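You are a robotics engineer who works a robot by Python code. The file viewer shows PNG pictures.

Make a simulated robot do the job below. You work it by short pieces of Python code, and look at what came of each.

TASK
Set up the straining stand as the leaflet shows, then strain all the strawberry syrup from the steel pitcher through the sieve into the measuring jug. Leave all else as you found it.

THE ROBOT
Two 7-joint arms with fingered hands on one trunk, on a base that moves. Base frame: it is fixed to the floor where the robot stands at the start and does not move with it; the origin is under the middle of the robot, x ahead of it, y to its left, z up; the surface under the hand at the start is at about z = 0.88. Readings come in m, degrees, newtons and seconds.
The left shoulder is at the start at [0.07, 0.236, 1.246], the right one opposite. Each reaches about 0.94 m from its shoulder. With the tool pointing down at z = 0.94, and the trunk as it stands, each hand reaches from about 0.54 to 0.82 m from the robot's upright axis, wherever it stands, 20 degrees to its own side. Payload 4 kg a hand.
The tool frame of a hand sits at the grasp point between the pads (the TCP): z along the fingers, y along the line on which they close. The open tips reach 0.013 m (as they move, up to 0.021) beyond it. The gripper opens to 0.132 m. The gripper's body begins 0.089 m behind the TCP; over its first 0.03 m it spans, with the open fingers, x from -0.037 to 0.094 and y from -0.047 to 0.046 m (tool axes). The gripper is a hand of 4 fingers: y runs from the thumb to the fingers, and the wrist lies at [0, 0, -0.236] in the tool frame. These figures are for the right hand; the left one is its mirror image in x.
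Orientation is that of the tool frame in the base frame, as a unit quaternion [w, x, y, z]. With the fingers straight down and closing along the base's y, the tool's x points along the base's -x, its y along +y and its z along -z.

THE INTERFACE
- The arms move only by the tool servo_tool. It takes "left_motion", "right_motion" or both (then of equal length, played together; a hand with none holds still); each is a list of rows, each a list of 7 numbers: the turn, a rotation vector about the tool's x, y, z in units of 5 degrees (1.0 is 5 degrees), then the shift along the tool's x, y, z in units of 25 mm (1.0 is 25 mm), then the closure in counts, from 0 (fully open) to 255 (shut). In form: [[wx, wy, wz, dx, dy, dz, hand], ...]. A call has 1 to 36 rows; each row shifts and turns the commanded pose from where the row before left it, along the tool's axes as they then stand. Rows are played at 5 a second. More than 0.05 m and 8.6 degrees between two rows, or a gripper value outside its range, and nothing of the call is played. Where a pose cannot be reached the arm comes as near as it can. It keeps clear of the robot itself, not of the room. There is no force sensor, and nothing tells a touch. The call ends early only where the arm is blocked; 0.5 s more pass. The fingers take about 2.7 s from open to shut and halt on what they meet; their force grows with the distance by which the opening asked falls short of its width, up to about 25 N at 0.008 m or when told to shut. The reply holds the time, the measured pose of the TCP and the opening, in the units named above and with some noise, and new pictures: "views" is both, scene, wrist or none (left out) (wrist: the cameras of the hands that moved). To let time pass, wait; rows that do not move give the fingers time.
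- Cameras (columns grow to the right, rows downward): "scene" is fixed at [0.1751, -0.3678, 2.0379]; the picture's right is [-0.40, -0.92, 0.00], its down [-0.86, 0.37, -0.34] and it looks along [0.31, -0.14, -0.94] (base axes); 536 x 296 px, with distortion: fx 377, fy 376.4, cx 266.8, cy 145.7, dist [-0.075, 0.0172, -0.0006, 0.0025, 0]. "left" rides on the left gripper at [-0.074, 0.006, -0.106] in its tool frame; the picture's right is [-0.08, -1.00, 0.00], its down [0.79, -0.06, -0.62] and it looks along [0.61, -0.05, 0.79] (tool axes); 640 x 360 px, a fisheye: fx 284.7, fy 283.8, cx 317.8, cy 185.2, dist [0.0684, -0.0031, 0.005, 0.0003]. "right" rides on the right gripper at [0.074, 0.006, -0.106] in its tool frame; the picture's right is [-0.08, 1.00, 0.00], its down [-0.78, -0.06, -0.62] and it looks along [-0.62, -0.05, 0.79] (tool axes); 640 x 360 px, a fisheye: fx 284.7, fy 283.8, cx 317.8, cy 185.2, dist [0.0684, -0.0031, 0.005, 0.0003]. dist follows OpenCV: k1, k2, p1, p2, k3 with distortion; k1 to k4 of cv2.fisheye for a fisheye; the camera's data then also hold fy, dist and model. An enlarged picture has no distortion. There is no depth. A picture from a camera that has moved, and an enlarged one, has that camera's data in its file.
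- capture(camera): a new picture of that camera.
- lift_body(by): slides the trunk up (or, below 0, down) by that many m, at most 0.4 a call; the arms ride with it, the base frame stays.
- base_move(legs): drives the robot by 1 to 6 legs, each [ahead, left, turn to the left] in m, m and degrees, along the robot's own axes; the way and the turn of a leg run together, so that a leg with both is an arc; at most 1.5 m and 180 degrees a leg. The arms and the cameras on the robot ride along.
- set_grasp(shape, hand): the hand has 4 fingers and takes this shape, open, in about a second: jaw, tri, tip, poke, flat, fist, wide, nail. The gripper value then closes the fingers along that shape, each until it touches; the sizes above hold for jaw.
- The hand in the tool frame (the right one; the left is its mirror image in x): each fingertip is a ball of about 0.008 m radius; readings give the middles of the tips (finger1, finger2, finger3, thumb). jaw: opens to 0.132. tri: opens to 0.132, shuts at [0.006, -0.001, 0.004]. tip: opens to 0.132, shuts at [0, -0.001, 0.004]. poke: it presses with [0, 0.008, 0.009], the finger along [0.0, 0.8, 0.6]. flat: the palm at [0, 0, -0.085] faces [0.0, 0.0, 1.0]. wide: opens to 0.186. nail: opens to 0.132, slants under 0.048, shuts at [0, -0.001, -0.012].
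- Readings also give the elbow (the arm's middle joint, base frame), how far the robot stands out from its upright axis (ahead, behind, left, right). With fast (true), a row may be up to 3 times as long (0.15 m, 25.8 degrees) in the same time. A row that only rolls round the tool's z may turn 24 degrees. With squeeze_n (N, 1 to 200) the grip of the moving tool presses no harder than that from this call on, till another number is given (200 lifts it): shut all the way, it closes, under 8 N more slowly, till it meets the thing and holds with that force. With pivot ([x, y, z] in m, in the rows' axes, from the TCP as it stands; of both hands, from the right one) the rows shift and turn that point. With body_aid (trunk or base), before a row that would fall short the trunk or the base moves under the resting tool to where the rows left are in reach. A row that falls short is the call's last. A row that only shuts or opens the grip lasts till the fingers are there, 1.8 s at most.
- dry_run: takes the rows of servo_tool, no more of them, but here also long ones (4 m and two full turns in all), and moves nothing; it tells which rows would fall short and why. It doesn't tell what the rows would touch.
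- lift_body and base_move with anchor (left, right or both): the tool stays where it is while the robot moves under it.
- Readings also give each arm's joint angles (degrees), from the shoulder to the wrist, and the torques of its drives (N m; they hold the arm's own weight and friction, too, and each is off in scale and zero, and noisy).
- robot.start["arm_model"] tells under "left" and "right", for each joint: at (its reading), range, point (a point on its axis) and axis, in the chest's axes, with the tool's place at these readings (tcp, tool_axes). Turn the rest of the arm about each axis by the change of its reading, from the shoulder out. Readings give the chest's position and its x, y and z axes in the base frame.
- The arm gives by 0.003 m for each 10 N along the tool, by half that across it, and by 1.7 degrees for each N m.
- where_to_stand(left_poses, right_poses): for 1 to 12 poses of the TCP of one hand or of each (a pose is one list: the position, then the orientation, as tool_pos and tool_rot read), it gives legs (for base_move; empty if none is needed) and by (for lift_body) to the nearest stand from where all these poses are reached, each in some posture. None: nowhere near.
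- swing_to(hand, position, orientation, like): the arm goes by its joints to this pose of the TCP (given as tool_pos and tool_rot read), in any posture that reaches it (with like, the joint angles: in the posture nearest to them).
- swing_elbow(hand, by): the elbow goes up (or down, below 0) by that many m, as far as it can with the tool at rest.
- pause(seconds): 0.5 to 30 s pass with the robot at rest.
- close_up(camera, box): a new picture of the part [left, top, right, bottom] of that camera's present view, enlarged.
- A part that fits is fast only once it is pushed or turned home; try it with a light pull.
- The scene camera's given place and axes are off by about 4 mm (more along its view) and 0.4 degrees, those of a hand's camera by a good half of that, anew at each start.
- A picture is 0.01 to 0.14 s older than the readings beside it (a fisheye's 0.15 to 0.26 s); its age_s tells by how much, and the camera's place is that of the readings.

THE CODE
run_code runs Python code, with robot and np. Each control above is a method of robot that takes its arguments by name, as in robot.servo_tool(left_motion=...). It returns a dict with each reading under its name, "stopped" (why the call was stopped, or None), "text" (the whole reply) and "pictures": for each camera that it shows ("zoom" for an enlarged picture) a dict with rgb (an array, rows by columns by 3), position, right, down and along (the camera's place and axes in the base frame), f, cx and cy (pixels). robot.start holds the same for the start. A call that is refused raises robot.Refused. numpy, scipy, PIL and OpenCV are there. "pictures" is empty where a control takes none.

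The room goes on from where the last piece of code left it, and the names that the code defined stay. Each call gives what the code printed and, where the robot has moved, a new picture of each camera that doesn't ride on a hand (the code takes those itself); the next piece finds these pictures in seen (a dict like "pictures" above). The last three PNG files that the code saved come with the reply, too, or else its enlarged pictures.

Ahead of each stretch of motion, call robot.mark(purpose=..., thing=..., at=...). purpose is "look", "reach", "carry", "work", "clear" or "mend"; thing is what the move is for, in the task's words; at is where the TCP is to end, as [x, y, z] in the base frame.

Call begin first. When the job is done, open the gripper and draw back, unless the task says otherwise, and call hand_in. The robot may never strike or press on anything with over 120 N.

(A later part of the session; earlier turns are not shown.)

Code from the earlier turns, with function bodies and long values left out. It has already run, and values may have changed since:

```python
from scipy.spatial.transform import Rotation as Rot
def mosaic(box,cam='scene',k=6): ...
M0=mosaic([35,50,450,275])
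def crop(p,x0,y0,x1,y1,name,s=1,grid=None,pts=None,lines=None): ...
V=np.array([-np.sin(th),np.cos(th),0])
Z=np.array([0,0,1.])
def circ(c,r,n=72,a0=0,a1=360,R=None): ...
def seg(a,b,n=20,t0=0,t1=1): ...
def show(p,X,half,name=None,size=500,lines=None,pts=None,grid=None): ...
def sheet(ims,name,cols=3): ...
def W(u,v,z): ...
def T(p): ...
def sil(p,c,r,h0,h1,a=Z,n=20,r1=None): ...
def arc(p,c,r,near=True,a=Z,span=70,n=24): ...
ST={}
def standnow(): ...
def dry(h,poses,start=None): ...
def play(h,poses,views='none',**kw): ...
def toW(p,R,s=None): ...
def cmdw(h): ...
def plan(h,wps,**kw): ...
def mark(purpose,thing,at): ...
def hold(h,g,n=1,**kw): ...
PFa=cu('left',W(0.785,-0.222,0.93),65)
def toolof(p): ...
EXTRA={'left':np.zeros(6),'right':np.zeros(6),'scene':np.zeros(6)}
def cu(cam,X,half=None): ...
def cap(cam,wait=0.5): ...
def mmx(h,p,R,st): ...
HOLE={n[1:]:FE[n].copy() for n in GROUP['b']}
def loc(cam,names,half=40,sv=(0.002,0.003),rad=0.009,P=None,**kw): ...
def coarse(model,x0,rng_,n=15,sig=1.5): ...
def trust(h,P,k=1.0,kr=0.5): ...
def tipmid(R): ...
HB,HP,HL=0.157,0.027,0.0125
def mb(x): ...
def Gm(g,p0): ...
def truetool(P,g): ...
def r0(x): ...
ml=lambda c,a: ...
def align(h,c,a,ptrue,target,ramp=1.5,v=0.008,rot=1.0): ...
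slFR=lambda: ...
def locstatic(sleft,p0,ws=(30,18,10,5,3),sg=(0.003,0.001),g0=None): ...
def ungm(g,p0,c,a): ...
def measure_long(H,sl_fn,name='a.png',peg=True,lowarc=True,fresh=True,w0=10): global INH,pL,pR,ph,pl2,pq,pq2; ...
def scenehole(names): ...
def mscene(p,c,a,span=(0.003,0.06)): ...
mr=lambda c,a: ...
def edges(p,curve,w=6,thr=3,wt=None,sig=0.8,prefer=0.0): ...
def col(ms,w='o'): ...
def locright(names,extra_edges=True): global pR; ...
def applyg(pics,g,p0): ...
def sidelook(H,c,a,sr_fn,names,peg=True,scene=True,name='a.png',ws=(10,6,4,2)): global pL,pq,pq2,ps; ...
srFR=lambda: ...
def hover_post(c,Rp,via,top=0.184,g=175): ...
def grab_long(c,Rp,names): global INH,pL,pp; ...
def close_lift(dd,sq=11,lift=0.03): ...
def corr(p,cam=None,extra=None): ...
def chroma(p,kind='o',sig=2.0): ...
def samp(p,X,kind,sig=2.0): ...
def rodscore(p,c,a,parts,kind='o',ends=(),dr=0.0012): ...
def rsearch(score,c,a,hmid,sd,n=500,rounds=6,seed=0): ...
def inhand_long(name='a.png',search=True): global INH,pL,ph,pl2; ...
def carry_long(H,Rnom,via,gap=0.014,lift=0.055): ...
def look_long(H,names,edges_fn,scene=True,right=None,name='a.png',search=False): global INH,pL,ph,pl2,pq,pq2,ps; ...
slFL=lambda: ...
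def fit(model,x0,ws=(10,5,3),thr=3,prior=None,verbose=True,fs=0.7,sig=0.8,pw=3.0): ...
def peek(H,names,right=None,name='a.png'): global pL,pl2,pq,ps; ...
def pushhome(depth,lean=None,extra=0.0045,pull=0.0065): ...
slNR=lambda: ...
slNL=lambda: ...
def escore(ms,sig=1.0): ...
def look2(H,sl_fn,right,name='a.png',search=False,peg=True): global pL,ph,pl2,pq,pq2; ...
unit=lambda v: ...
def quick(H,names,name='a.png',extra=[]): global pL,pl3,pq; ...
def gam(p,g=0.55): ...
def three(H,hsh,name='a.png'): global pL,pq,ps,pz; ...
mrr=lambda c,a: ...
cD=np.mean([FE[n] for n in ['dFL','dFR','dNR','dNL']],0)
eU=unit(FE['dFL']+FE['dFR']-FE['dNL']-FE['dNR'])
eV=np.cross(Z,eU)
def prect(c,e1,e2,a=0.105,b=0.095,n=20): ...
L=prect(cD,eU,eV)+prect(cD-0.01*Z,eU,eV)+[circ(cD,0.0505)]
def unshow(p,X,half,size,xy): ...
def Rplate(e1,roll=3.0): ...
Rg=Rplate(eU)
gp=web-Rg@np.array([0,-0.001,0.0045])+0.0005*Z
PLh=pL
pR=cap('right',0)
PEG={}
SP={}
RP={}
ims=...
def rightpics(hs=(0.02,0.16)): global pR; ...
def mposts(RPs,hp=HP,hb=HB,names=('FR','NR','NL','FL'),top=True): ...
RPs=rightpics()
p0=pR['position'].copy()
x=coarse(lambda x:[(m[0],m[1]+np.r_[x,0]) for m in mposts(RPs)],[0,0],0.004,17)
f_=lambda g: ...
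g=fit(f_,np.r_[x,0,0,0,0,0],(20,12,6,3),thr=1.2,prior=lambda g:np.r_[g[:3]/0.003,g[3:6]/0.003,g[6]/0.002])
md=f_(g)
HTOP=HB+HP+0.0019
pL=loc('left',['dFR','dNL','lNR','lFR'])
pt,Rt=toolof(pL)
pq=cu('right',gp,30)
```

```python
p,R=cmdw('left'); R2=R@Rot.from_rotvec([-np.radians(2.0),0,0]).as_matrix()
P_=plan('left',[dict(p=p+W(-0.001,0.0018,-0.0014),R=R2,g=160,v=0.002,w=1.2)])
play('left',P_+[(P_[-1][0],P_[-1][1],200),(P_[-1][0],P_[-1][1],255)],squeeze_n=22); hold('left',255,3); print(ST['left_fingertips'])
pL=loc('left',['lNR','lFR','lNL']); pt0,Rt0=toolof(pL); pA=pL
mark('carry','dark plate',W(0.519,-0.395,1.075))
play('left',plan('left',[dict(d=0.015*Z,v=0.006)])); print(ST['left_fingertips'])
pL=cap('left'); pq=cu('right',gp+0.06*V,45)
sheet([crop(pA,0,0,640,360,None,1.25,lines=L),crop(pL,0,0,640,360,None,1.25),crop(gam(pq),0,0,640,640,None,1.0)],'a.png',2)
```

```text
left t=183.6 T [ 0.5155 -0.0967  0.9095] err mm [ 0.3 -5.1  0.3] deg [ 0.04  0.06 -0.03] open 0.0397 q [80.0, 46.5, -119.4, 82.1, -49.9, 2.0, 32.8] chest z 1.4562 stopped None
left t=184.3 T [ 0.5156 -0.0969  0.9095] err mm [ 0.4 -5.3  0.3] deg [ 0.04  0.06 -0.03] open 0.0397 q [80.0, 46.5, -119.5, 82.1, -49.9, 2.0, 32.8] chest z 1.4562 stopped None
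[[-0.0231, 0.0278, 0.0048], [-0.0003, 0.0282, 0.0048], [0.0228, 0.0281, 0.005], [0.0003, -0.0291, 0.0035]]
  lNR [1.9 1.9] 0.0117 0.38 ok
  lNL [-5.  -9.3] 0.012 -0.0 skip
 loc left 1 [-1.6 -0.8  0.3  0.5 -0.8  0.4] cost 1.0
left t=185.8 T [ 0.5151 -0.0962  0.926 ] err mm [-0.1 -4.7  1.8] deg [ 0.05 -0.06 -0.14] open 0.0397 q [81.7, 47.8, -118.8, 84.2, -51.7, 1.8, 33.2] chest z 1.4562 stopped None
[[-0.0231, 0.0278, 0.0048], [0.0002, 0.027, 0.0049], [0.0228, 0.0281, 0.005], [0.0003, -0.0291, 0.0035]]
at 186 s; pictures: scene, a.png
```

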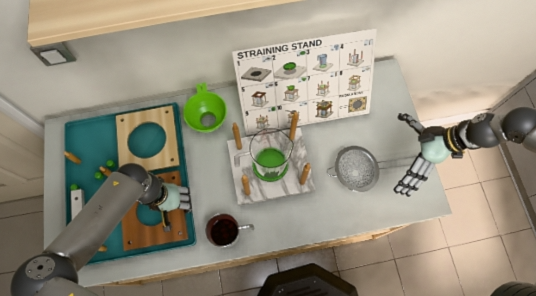

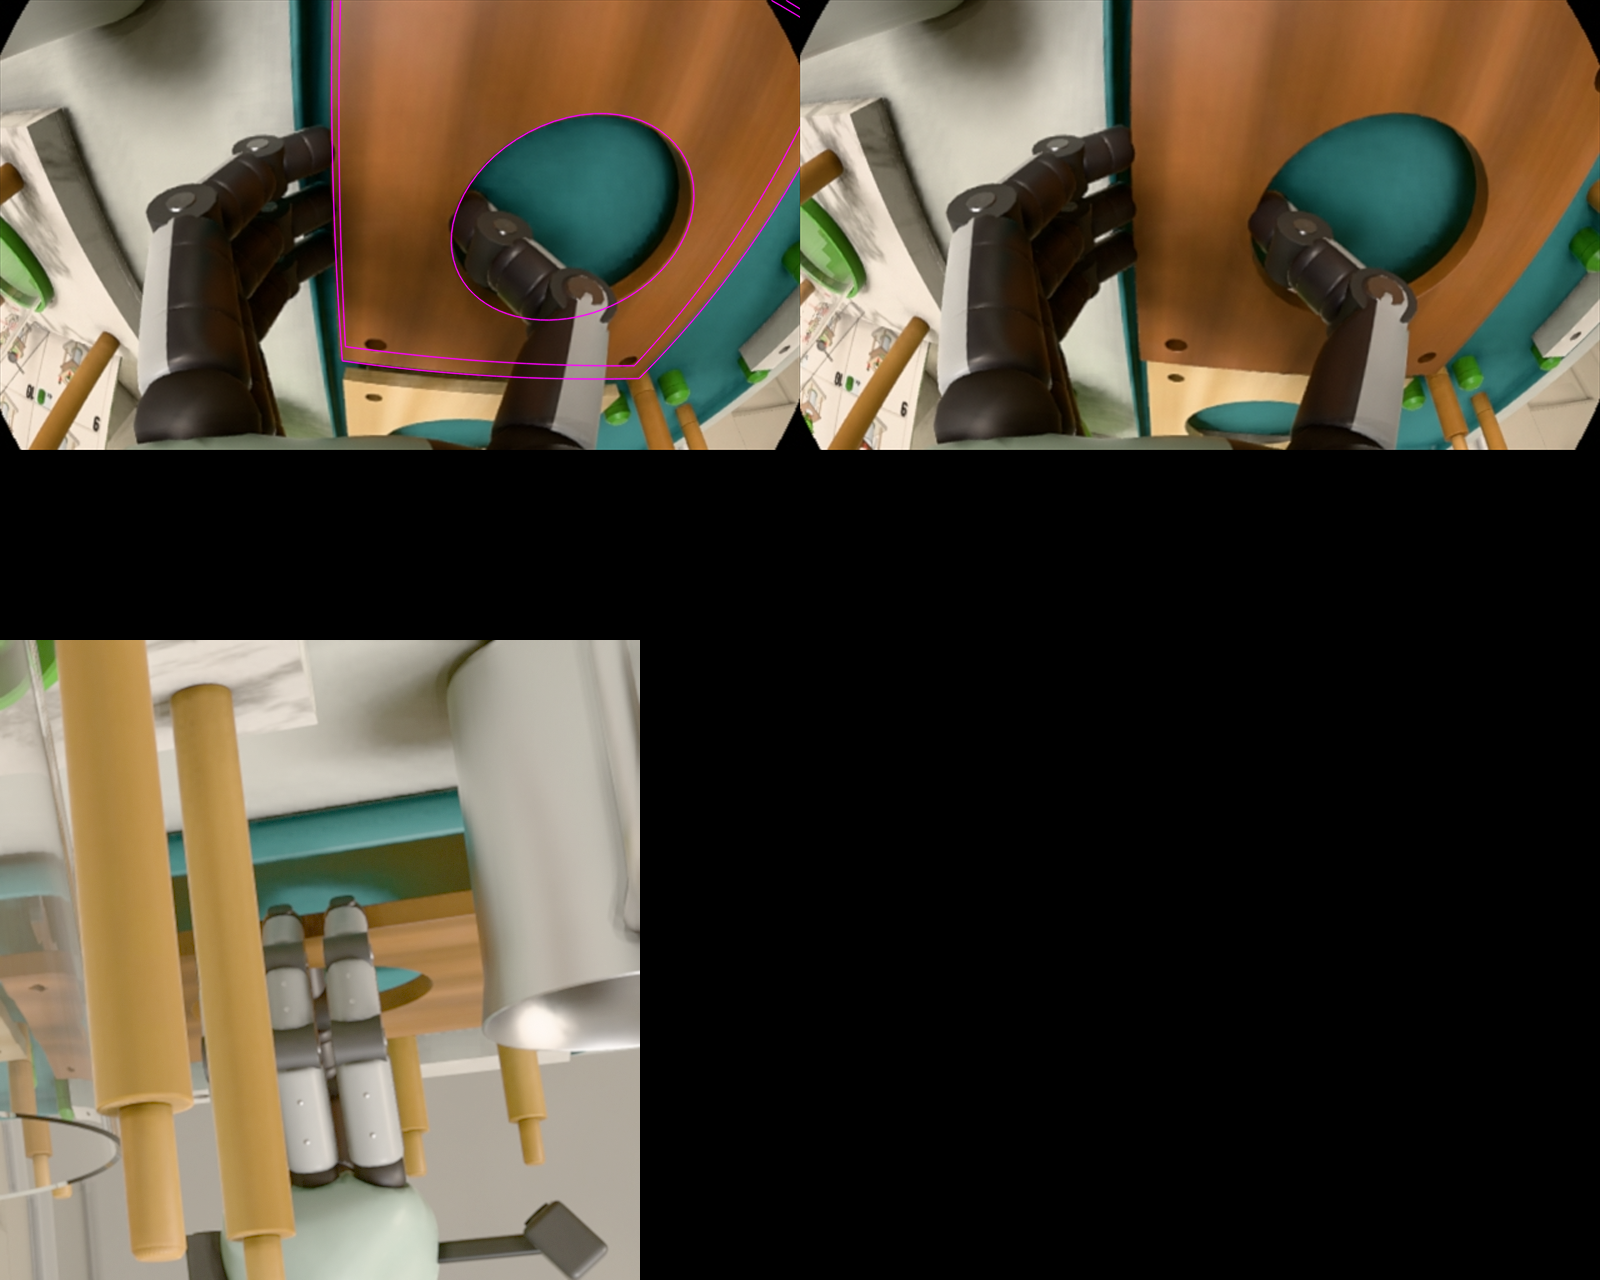

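```python
PH=np.array([[0.085,0.075,0],[0.085,-0.075,0],[-0.085,-0.075,0],[-0.085,0.075,0]])
PK=np.array([[0.105,0.095,0],[0.105,-0.095,0],[-0.105,-0.095,0],[-0.105,0.095,0]])
def pw(c,Rm,q): return c+np.asarray(q)@Rm.T
def perturb(c,Rm,x): return c+x[:3],Rot.from_rotvec(x[3:6]).as_matrix()@Rm
def plate_left_curves(rb):
    return dict(big=circ([0,0,0],rb,60,-60,230),big2=circ([0,0,-0.01],rb,24,50,130),e_r1=seg(PK[1],PK[2],24,0.02,0.3),e_r2=seg(PK[1],PK[2],24,0.68,0.85),e_f=seg(PK[0],PK[1],24,0.55,0.98),e_l=seg(PK[3],PK[0],30,0.35,0.97),h1=circ(PH[1],0.006,24),h0=circ(PH[0],0.006,24))
def leftplate_pics(c,Rm):
    global pL
    pL=cap('left'); z=lambda q,h:cu('left',pw(c,Rm,q),h)
    return dict(a=z([0,0,0],115),b=z([0.07,-0.07,0],50),c=z([0.06,0.08,0],50),d=z([-0.055,-0.09,0],60),e=z([0,0.09,0],60))
def mplate_left(P,c,Rm,rb):
    C=plate_left_curves(rb); w=lambda k:pw(c,Rm,C[k])
    return [(P['a'],pw(c,Rm,circ([0,0,0],rb,50,60,250))),(P['a'],w('big2')),(P['b'],w('e_r1')),(P['b'],w('e_f')),(P['b'],w('h1')),(P['c'],w('h0')),(P['c'],w('e_l')),(P['e'],w('e_l')),(P['d'],w('e_r2'))]
def plate_inhand(INP,rb,name='a.png',ws=(25,14,8,4,2)):
    global PLp
    pt,Rt=toolof(cap('left')); c,Rm=pt+Rt@INP[0],Rt@INP[1]; PLp=leftplate_pics(c,Rm); pt,Rt=toolof(pL); c,Rm=pt+Rt@INP[0],Rt@INP[1]
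    piv=pw(c,Rm,[0,-0.073,-0.005])
    def pose_(x): Rr=Rot.from_rotvec(x[3:6]).as_matrix(); return piv+x[:3]+Rr@(c-piv),Rr@Rm
    x=fit(lambda x:mplate_left(PLp,*pose_(x),rb),np.zeros(6),ws,thr=1.5,prior=lambda x:np.r_[x[:3]/0.002,x[3:]/0.05])
    c,Rm=pose_(x); md=mplate_left(PLp,c,Rm,rb)
    print('moved in hand',(Rt.T@x[:3]*1000).round(1),np.degrees(Rt.T@x[3:]).round(2),'normal lean',np.degrees(T(Rm[:,2])[:2]).round(2),'yaw',np.degrees(np.arctan2(*T(Rm[:,0])[[1,0]])).round(2))
    if name: sheet([crop(p,0,0,640,640,None,0.75,lines=[m[1] for m in md if m[0] is p]) for p in PLp.values()],name,3)
    return (Rt.T@(c-pt),Rt.T@Rm),c,Rm
Rm0=np.c_[eU,eV,Z]; INP=(Rt0.T@(cD-pt0),Rt0.T@Rm0)
INP,c,Rm=plate_inhand(INP,0.0505)
```

```text
fit n=208/254 med=0.30 in=0.89 [ 0.0003 -0.0004 -0.0005 -0.0172  0.0029 -0.0044]
moved in hand [0.4 0.3 0.5] [-1.    0.02  0.25] normal lean [-0.16  0.97] yaw 0.08
at 186 s; pictures: a.png
```

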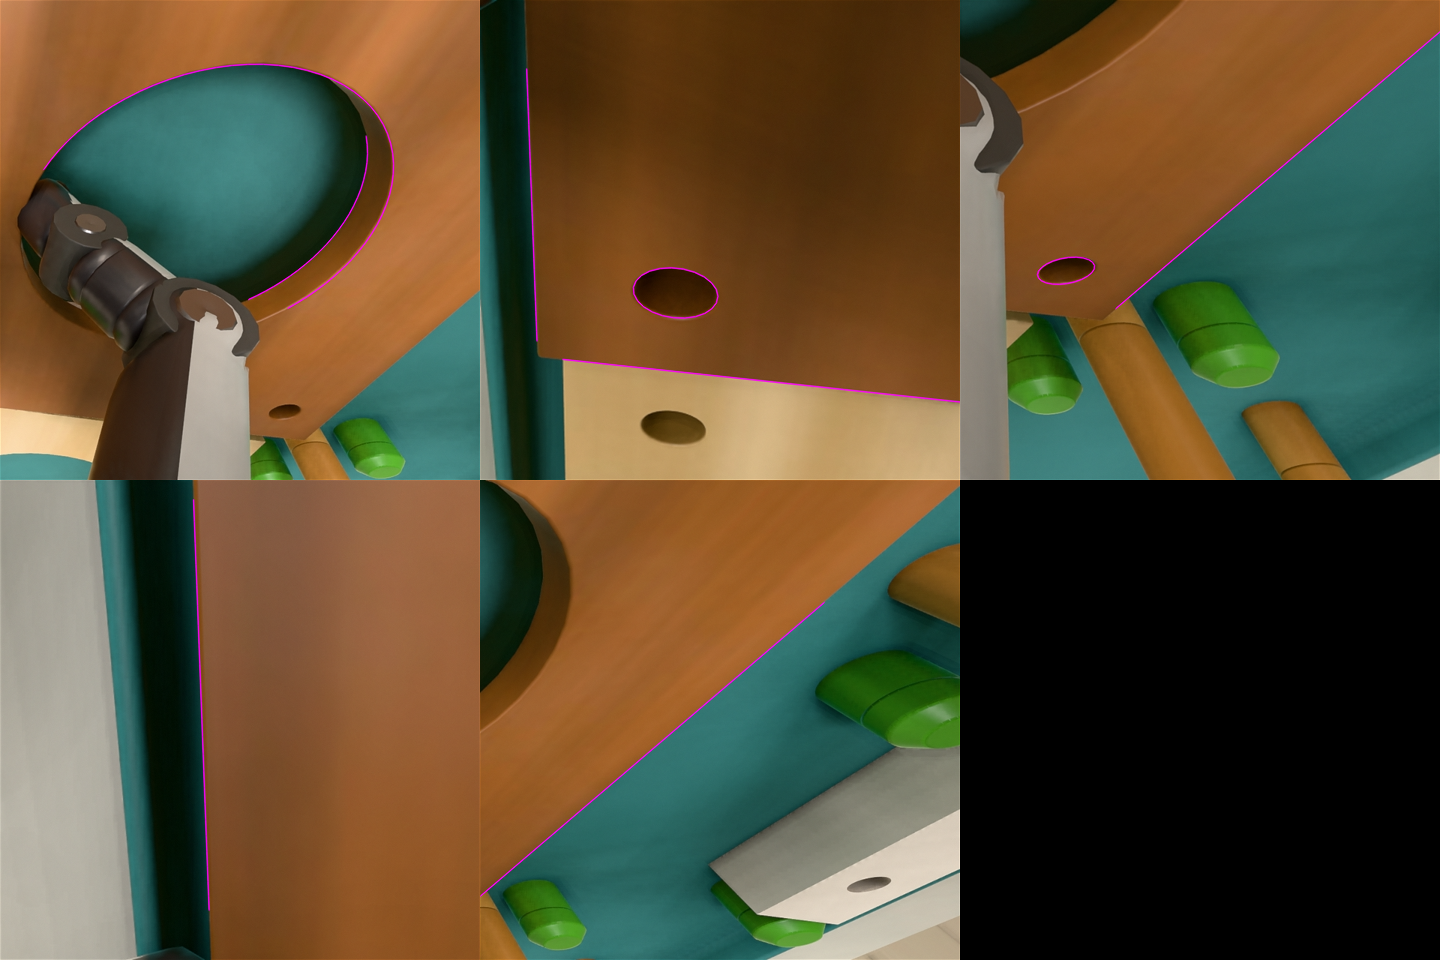

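```python
cB=np.mean(list(HOLE.values()),0); bU=unit(HOLE['FL']+HOLE['FR']-HOLE['NL']-HOLE['NR']); bV=np.cross(Z,bU); print(T(cB),T(bU))
RmT=np.c_[-bV,bU,Z]
def toolfor(c,Rm,INP): Rt=Rm@INP[1].T; return c-Rt@INP[0],Rt
def wpp(c,Rm,**k): p,R=toolfor(c,Rm,INP); return dict(p=p,R=R,**k)
Rzz=lambda d:Rot.from_rotvec(np.radians(d)*Z).as_matrix()
zT=cB[2]+HTOP+0.010
wp=[wpp(W(0.516,-0.02,1.04),Rm0,b=0.05,v=0.03),wpp(W(0.535,-0.12,zT+0.04),Rzz(-25)@Rm0,b=0.06,v=0.035,w=6),wpp(cB*[1,1,0]+(zT+0.035)*Z,RmT,b=0.02,v=0.035,w=6),wpp(cB*[1,1,0]+(zT+0.009)*Z,RmT,v=0.012)]
P_=plan('left',wp); print(len(P_))
for q in P_[::3]:
    p,R=toW(q[0],q[1]); c=p+R@INP[0]; K=T(pw(c,R@INP[1],PK-[0,0,0.01])); print(T(p),K[:,1].min().round(3),K[:,2].min().round(3),round(mmx('left',p,R,standnow())))
r=dry('left',P_)
```

```text
[ 0.5924 -0.3954  0.9075] [ 1.      0.0028 -0.0003]
23
Traceback (most recent call last):
  File "code134", line 10, in <module>
    p,R=toW(q[0],q[1]); c=p+R@INP[0]; K=T(pw(c,R@INP[1],PK-[0,0,0.01])); print(T(p),K[:,1].min().round(3),K[:,2].min().round(3),round(mmx('left',p,R,standnow())))
                                        ~^^^^^^^^^^^^^^^^^^^^^^^^^^^^^^
  File "code15", line 5, in T
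    def T(p): return np.array([np.dot(p,U),np.dot(p,V),p[2]])
                     ~~~~~~~~^^^^^^^^^^^^^^^^^^^^^^^^^^^^^^^^
ValueError: setting an array element with a sequence. The requested array has an inhomogeneous shape after 1 dimensions. The detected shape was (3,) + inhomogeneous part.
at 186 s; pictures: none, as the robot has not moved
```

```python
TT=lambda A:np.array([T(a) for a in A])
bU[2]=0; bU=unit(bU); bV=np.cross(Z,bU); RmT=np.c_[-bV,bU,Z]
wp=[wpp(W(0.516,-0.02,1.04),Rm0,b=0.05,v=0.03),wpp(W(0.535,-0.11,zT+0.04),Rzz(-22)@Rm0,b=0.06,v=0.03,w=6),wpp(cB*[1,1,0]+(zT+0.035)*Z,RmT,b=0.02,v=0.03,w=6),wpp(cB*[1,1,0]+(zT+0.009)*Z,RmT,v=0.012)]
P_=plan('left',wp); ok=True
for q in P_[::2]:
    p,R=toW(q[0],q[1]); c=p+R@INP[0]; K=TT(pw(c,R@INP[1],PK-[0,0,0.01])); vm,zm=K[:,1].min(),K[:,2].min(); print(T(p),vm.round(3),zm.round(3),round(mmx('left',p,R,standnow())))
    if (vm<-0.29 and zm<1.10) or (vm<-0.165 and zm<1.02): ok=False
r=dry('left',P_); print(ok)
if ok and 'every row' in r['text']:
    play('left',P_); print(ST['left_fingertips'])
    INP,c,Rm=plate_inhand(INP,0.0505,name='a.png')
    pR=cap('right',0); sheet([crop(pL,0,0,640,360,None,1.6),crop(pR,0,0,640,360,None,1.6)],'b.png',1)
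```

```text
[ 0.5152 -0.0916  0.9345] -0.114 0.922 30
[ 0.5152 -0.0921  0.9891] -0.115 0.978 26
[ 0.5141 -0.1041  1.0465] -0.132 1.036 21
[ 0.5109 -0.1373  1.0949] -0.18 1.085 20
[ 0.5089 -0.1784  1.1295] -0.24 1.119 19
[ 0.5097 -0.2179  1.1412] -0.297 1.131 19
[ 0.5118 -0.2558  1.1416] -0.348 1.132 22
[ 0.514  -0.2935  1.1407] -0.396 1.131 23
[ 0.5162 -0.3313  1.1398] -0.439 1.13 23
[ 0.5184 -0.369   1.139 ] -0.477 1.129 23
[ 0.5199 -0.3945  1.1242] -0.501 1.114 24
[ 0.5199 -0.3945  1.1124] -0.501 1.102 23
every row is in reach
True
left t=191.2 T [ 0.5189 -0.3983  1.1145] err mm [-1.  -3.8  2.1] deg [-0.1  -0.1   0.16] open 0.0397 q [104.7, 11.0, -115.7, 94.5, -66.9, 16.2, -11.0] chest z 1.4561 stopped None
[[-0.0233, 0.0269, 0.0045], [0.0002, 0.027, 0.0049], [0.0229, 0.0268, 0.0048], [0.0008, -0.0301, 0.0024]]
  fit n=213/254 med=0.27 in=0.90 [ 0.0002 -0.0001  0.0001  0.0061  0.0108 -0.0023]
moved in hand [ 0.1 -0.2 -0.2] [-0.68 -0.23  0.12] normal lean [ 0.53 -0.19] yaw -89.76
at 191 s; pictures: scene, a.png, b.png
```

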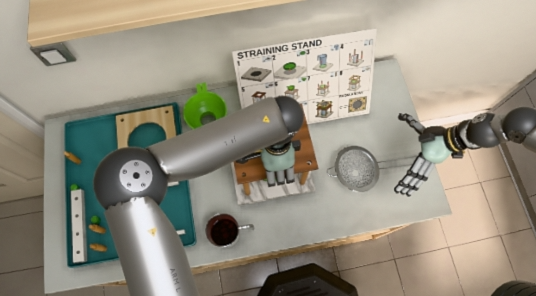

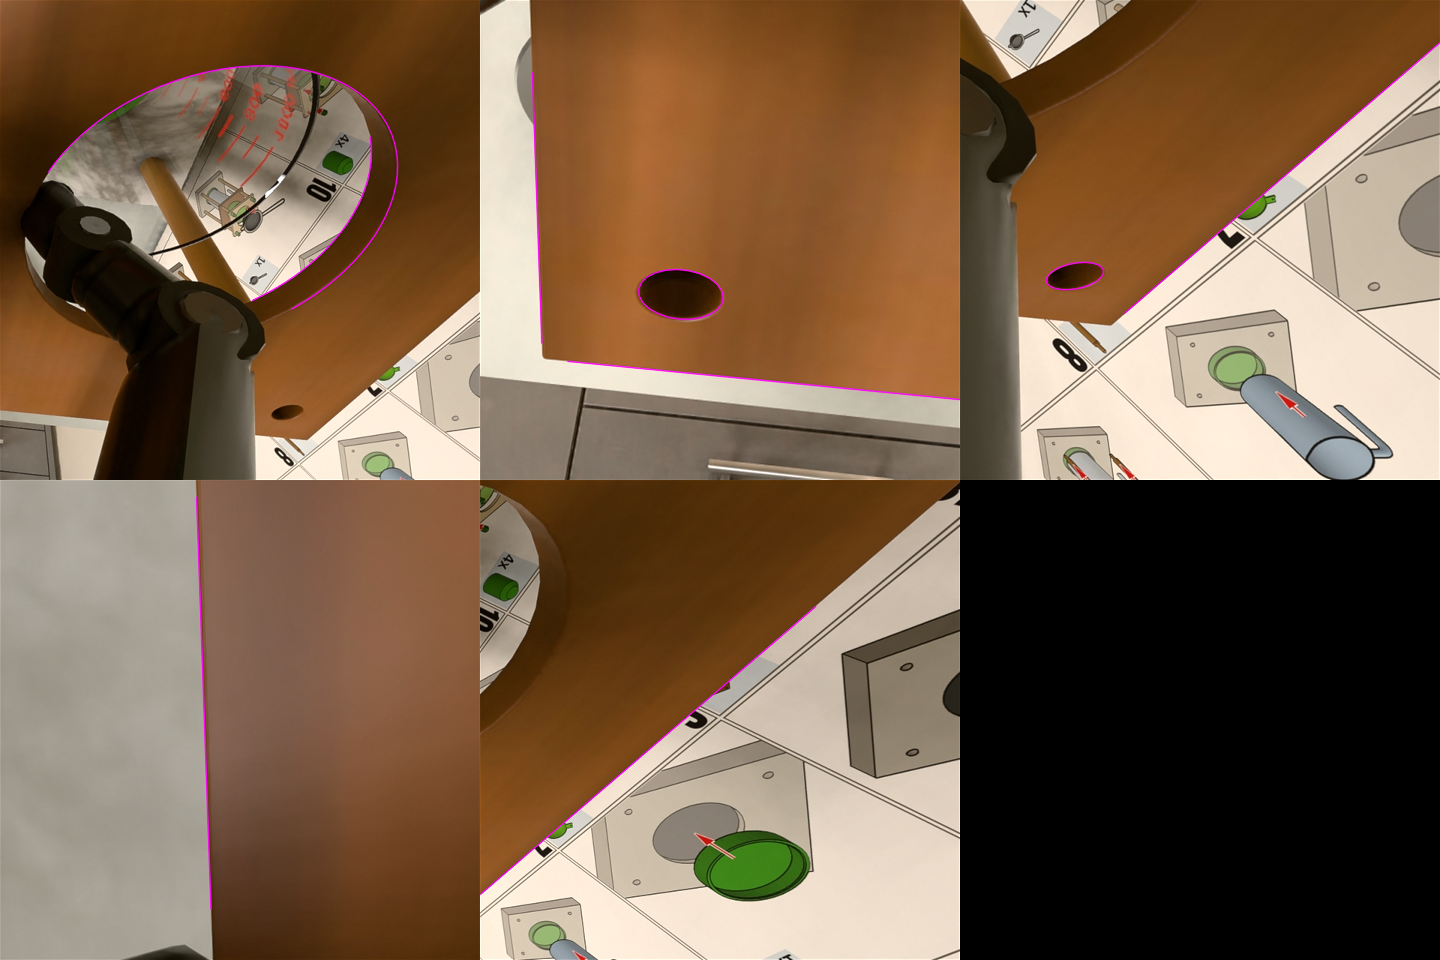

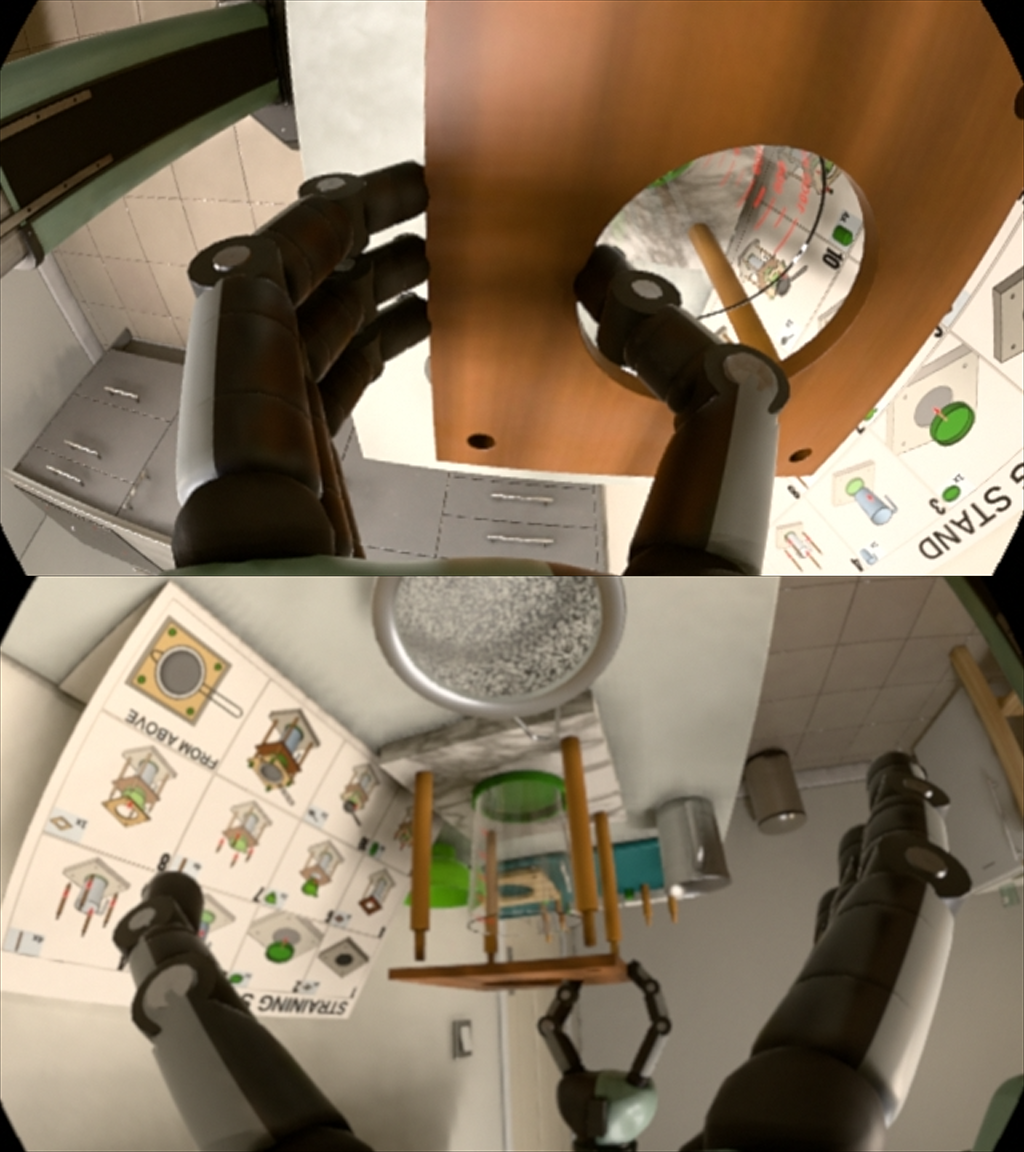

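```python
dn=np.array([0,0,-0.01])
def right_on_posts(extra_pics=[],top=True,names=('FR','NR','NL','FL')):
    RPs=rightpics(); ex=[cu('right',X,h) for X,h in extra_pics]; p0=pR['position'].copy()
    mp=lambda:mposts(RPs,HTOP-HB,names=names,top=top)
    x=coarse(lambda x:[(m[0],m[1]+np.r_[x,0]) for m in mp()],[0,0],0.004,17)
    g=locstatic(mp(),p0,ws=(20,12,6,3),sg=(0.003,0.003),g0=np.r_[x,0,0,0,0]); applyg([pR]+ex+[p for n in RPs for p in RPs[n]],g,p0)
    return ex,RPs
def plate_world(c,Rm,top=True,name='a.png',ws=(24,14,8,4,2),scene_far=False):
    global Sx,Rx
    Rx,RPs=right_on_posts([(pw(c,Rm,[0.10,0.07,0]),36),(pw(c,Rm,[0.07,-0.08,0]),36),(pw(c,Rm,[-0.105,0.03,0]),36)],top)
    Sx=[cu('scene',pw(c,Rm,q)) for q in ([0.075,-0.07,0],[-0.075,-0.07,0],[0.08,0.03,0],[0.08,0.075,0])]
    def model(c,Rm):
        w=lambda q:pw(c,Rm,q); m=[]
        m+=[(Sx[0],w(circ(PH[1],0.006,30))),(Sx[0],w(seg(PK[0],PK[1],24,0.7,0.98))),(Sx[0],w(seg(PK[1]+dn,PK[2]+dn,16,0.02,0.08))),(Sx[0],w(seg(PK[1]+dn,PK[2]+dn,16,0.15,0.25)))]
        m+=[(Sx[1],w(circ(PH[2],0.006,30))),(Sx[1],w(seg(PK[2],PK[3],24,0.02,0.3))),(Sx[1],w(seg(PK[1]+dn,PK[2]+dn,16,0.72,0.83))),(Sx[2],w(seg(PK[0],PK[1],24,0.2,0.6)))]
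        if scene_far: m+=[(Sx[3],w(circ(PH[0],0.006,30))),(Sx[3],w(seg(PK[0],PK[1],24,0.02,0.2)))]
        m+=[(Rx[0],w(seg(PK[0]+dn,PK[1]+dn,24,0.01,0.35))),(Rx[0],w(seg(PK[0],PK[0]+dn,8,0.15,0.85))),(Rx[0],w(seg(PK[0],PK[3],24,0.02,0.6)))]
        m+=[(Rx[1],w(seg(PK[0]+dn,PK[1]+dn,24,0.72,0.99))),(Rx[1],w(seg(PK[1],PK[1]+dn,8,0.15,0.85))),(Rx[1],w(seg(PK[1]+dn,PK[2]+dn,16,0.03,0.3))),(Rx[2],w(seg(PK[3],PK[2],24,0.02,0.55)))]
        return m
    x=fit(lambda x:model(*perturb(c,Rm,x)),np.zeros(6),ws,thr=1.2,prior=lambda x:np.r_[x[:3]/0.004,x[3:]/0.02]); c,Rm=perturb(c,Rm,x); md=model(c,Rm)
    for k,n in enumerate(('FR','NR','NL','FL')): print(n,'hole bottom - peg top',(T(pw(c,Rm,PH[k]+dn)-HOLE[n]-HTOP*Z)*1000).round(1))
    print('lean',np.degrees(T(Rm[:,2])[:2]).round(2))
    sheet([crop(p,0,0,640,640,None,0.8,lines=[m[1] for m in md if m[0] is p]) for p in Rx]+[crop(p,90,0,450,296,None,1.42,lines=[m[1] for m in md if m[0] is p]) for p in (Sx[0],Sx[1],Sx[3])],name,3)
    return c,Rm
print(cu('scene',c)['rgb'].shape)
c,Rm=plate_world(c,Rm)
```

```text
(294, 536, 3)
  fit n=394/440 med=0.45 in=0.82 [-0.0005 -0.0016  0.0006  0.001   0.0012 -0.0016]
  fit n=289/308 med=0.18 in=0.97 [-0.0016 -0.0008  0.0001 -0.0004  0.0027 -0.0002]
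FR hole bottom - peg top [-0.9  0.1  7.6]
NR hole bottom - peg top [-0.8 -0.1  9.3]
NL hole bottom - peg top [-1.  -0.2  9.7]
FL hole bottom - peg top [-1.1 -0.   8. ]
lean [ 0.68 -0.13]
at 191 s; pictures: a.png
```

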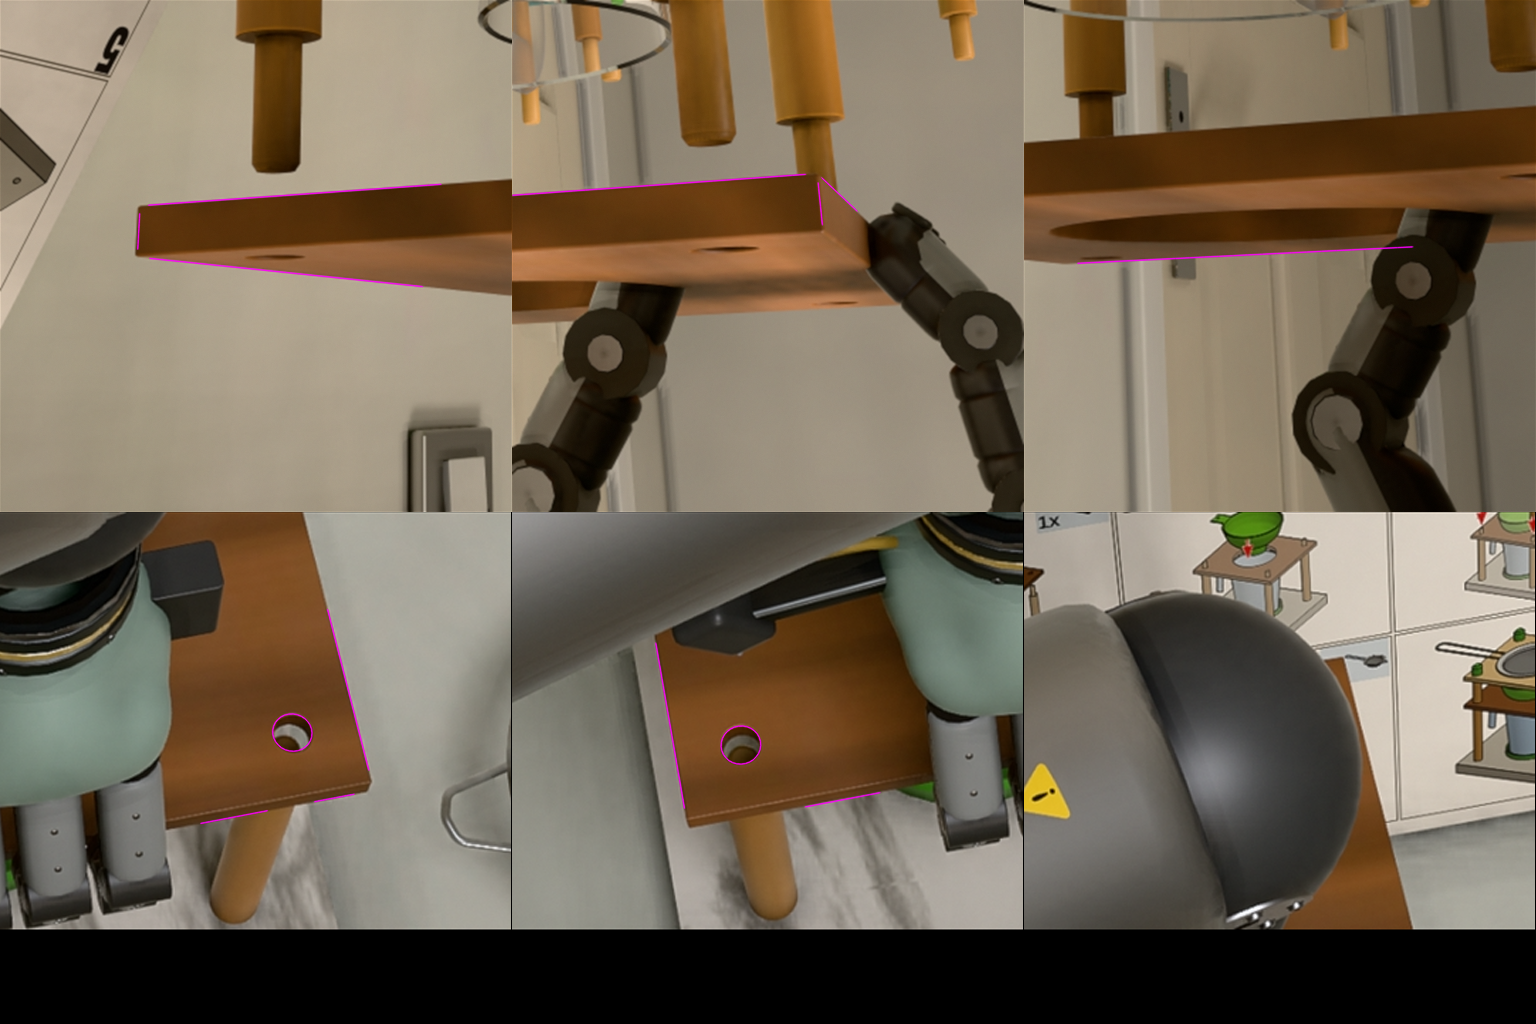

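```python
p,R=cmdw('left'); Rr=Rot.from_rotvec(np.radians(-0.5)*V).as_matrix()
play('left',plan('left',[dict(p=p+W(0.001,0,-0.005),R=Rr@R,v=0.006,b=0.002),dict(d=-0.0105*Z,v=0.004)]))
c,Rm=plate_world(c+W(0.001,0,-0.0155),Rr@Rm,top=False)
```

```text
left t=192.7 T [ 0.5203 -0.3988  1.0973] err mm [-0.6 -4.3  0.4] deg [-0.09  0.24  0.16] open 0.0397 q [103.0, 10.4, -116.5, 93.2, -65.8, 14.9, -11.5] chest z 1.4561 stopped None
  fit n=251/272 med=0.40 in=0.87 [-0.0004 -0.0018  0.0006  0.0013  0.0017 -0.0014]
  fit n=296/308 med=0.33 in=0.95 [ 0.0007 -0.0003 -0.0001 -0.0001  0.0076  0.0003]
FR hole bottom - peg top [ 0.9 -0.  -7.7]
NR hole bottom - peg top [ 1.  -0.2 -6.2]
NL hole bottom - peg top [ 0.8 -0.3 -6.1]
FL hole bottom - peg top [ 0.6 -0.1 -7.7]
lean [ 0.6  -0.03]
at 193 s; pictures: scene, a.png
```

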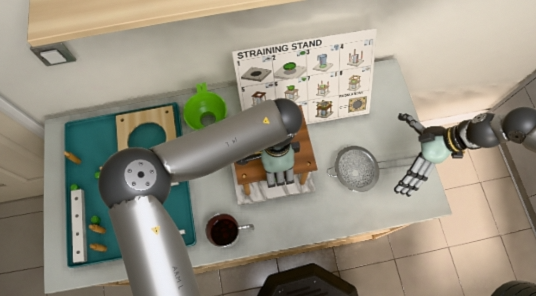

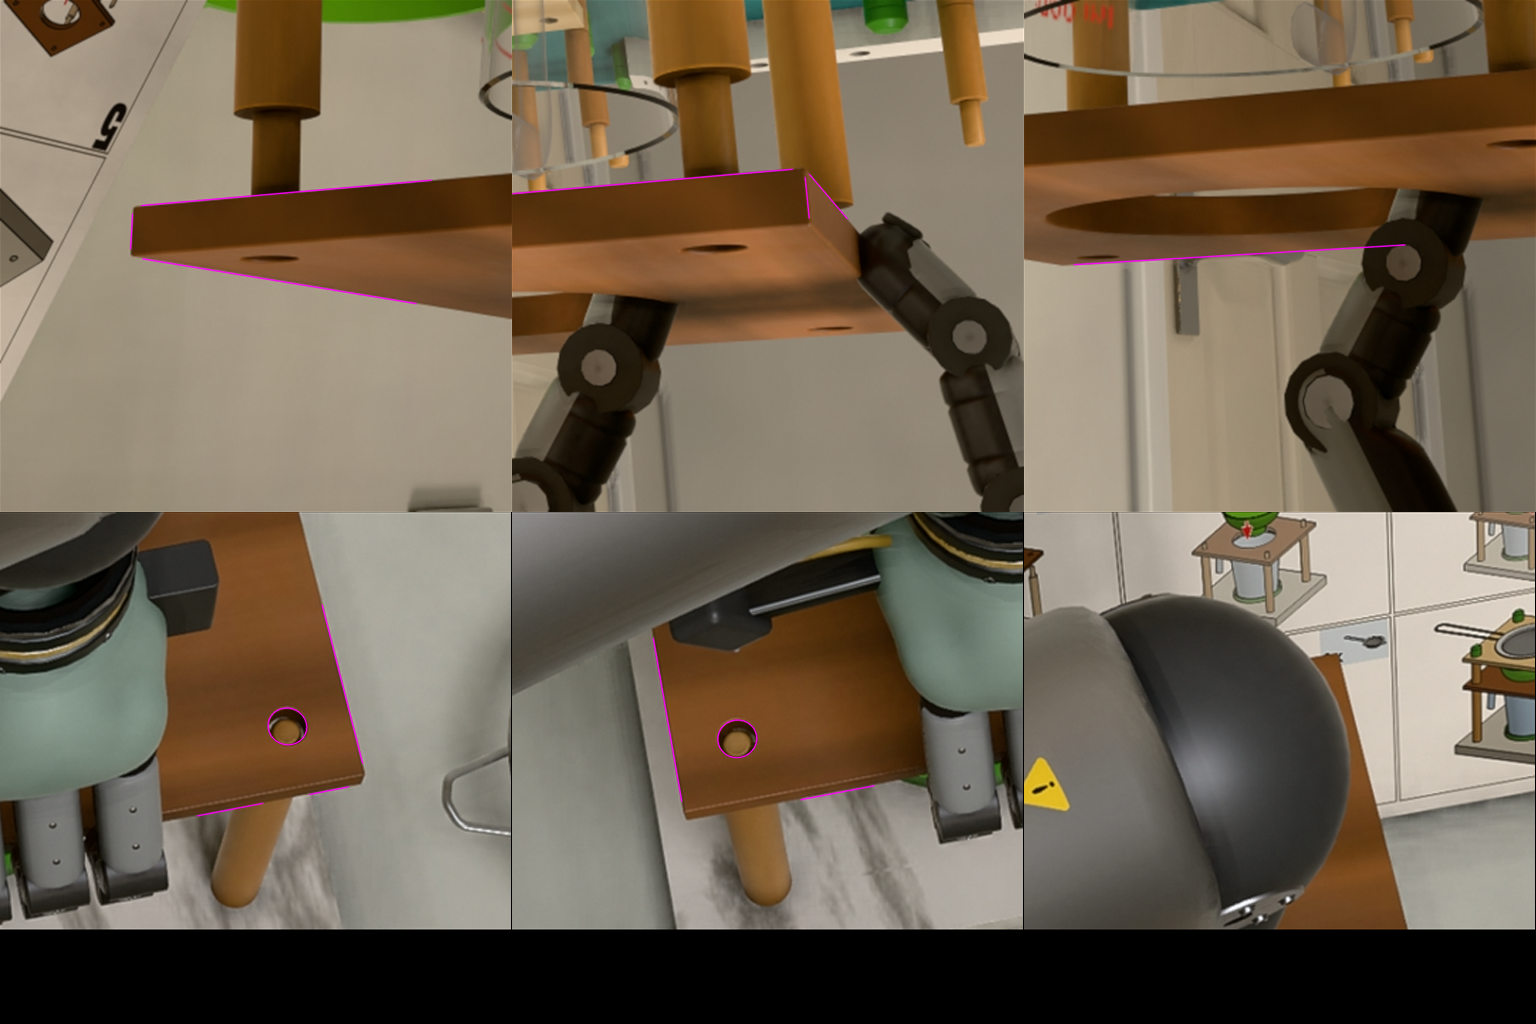

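```python
tq=np.array(ST['left_joint torques'])
play('left',plan('left',[dict(d=W(-0.0008,0,-0.006),v=0.006,b=0.002),dict(d=-0.0175*Z,v=0.005)])); print((np.array(ST['left_joint torques'])-tq).round(1))
c,Rm=plate_world(c+W(-0.0008,0,-0.0215),RmT,top=False)
```

```text
left t=194.3 T [ 0.5205 -0.3978  1.0762] err mm [ 0.4 -3.3  2.8] deg [-0.11 -0.33  0.16] open 0.0397 q [100.8, 10.1, -117.5, 92.4, -64.5, 12.6, -11.9] chest z 1.4565 stopped None
[-2.2  0.1 -0.9  0.9 -0.2  0.2  0.1]
  fit n=220/272 med=0.35 in=0.90 [-0.0006 -0.0017  0.0007  0.001   0.0015 -0.0014]
  fit n=274/308 med=0.35 in=0.82 [ 0.0009 -0.0003  0.0005 -0.0014  0.0002 -0.0007]
FR hole bottom - peg top [  1.   -0.2 -27.8]
NR hole bottom - peg top [  1.1  -0.1 -27.8]
NL hole bottom - peg top [  1.2  -0.2 -28.1]
FL hole bottom - peg top [  1.1  -0.4 -28. ]
lean [-0.    0.08]
at 194 s; pictures: scene, a.png
```

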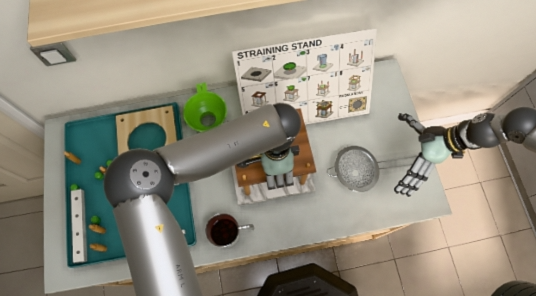

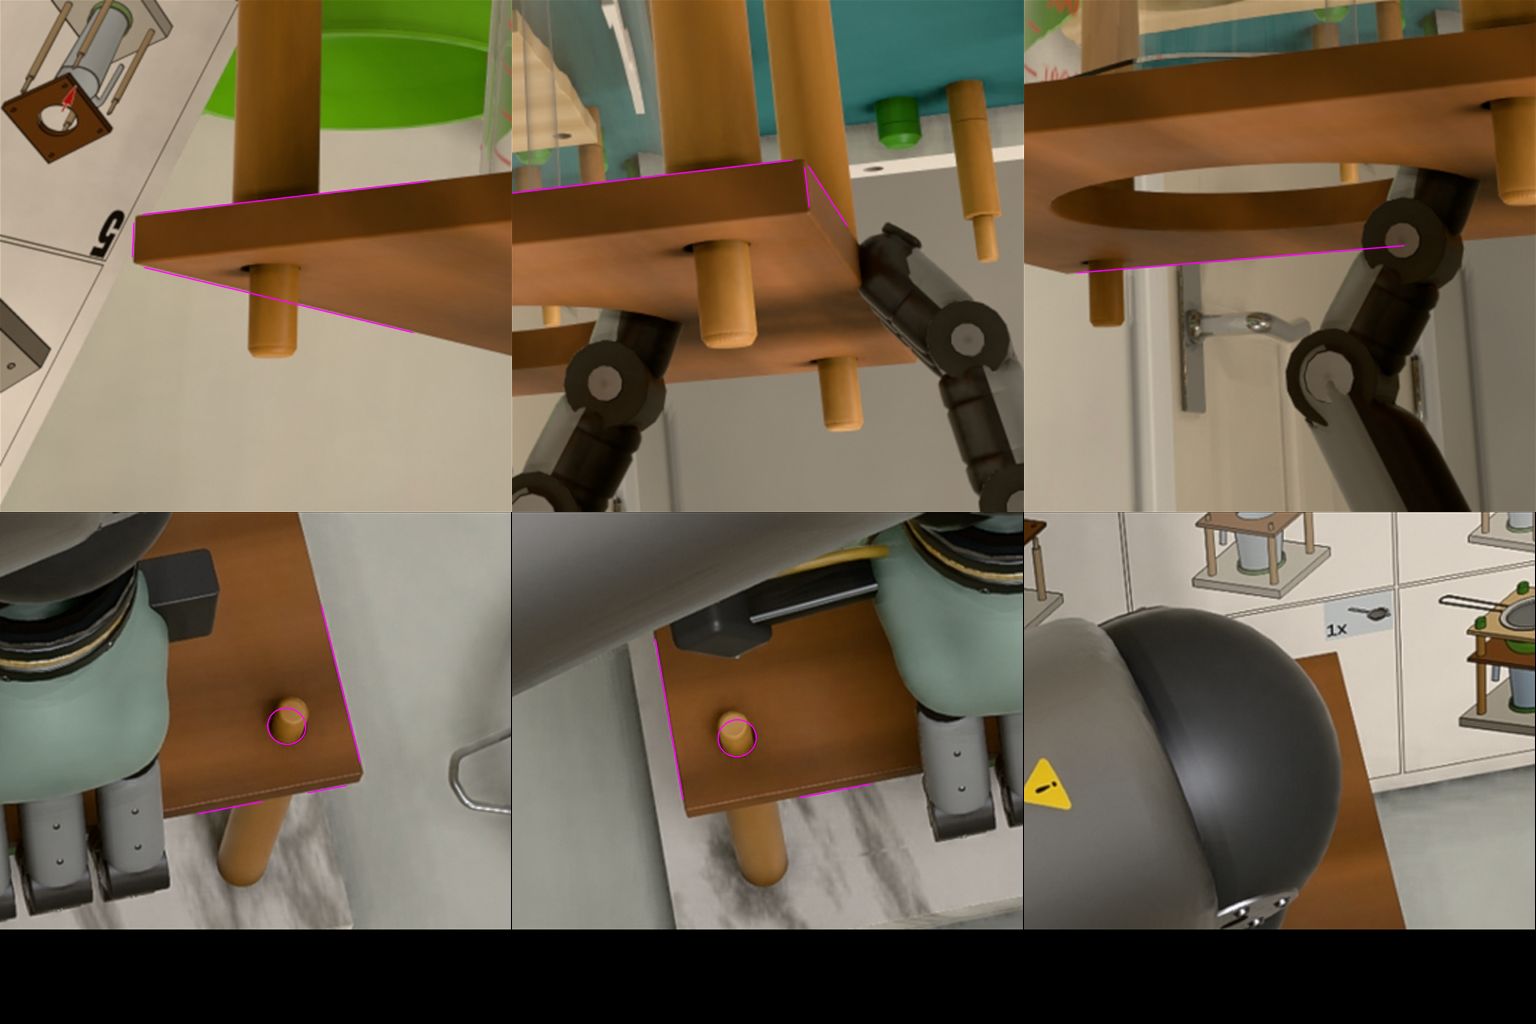

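```python
HB=0.158; HP=0.028
Fc=W(0.785,-0.225,0.93)
Mf=mosaic([175,75,235,140]); Mf['cam']='scene'; 
print(Mf.keys())
pq=cu('right',Fc,50)
sheet([crop(Mf,0,0,Mf['rgb'].shape[1],Mf['rgb'].shape[0],None,1.2,grid=50),crop(pq,0,0,640,640,None,1,grid=40),crop(PFa,0,0,640,640,None,1,grid=40),show(M0,Fc,220,size=640,grid=50)],'a.png',2)
print(T(PFa['position']))
```

```text
dict_keys(['position', 'right', 'down', 'along', 'f', 'cx', 'cy', 'rgb', 'cam'])
[ 0.5137 -0.18    1.1411]
at 194 s; pictures: a.png
```

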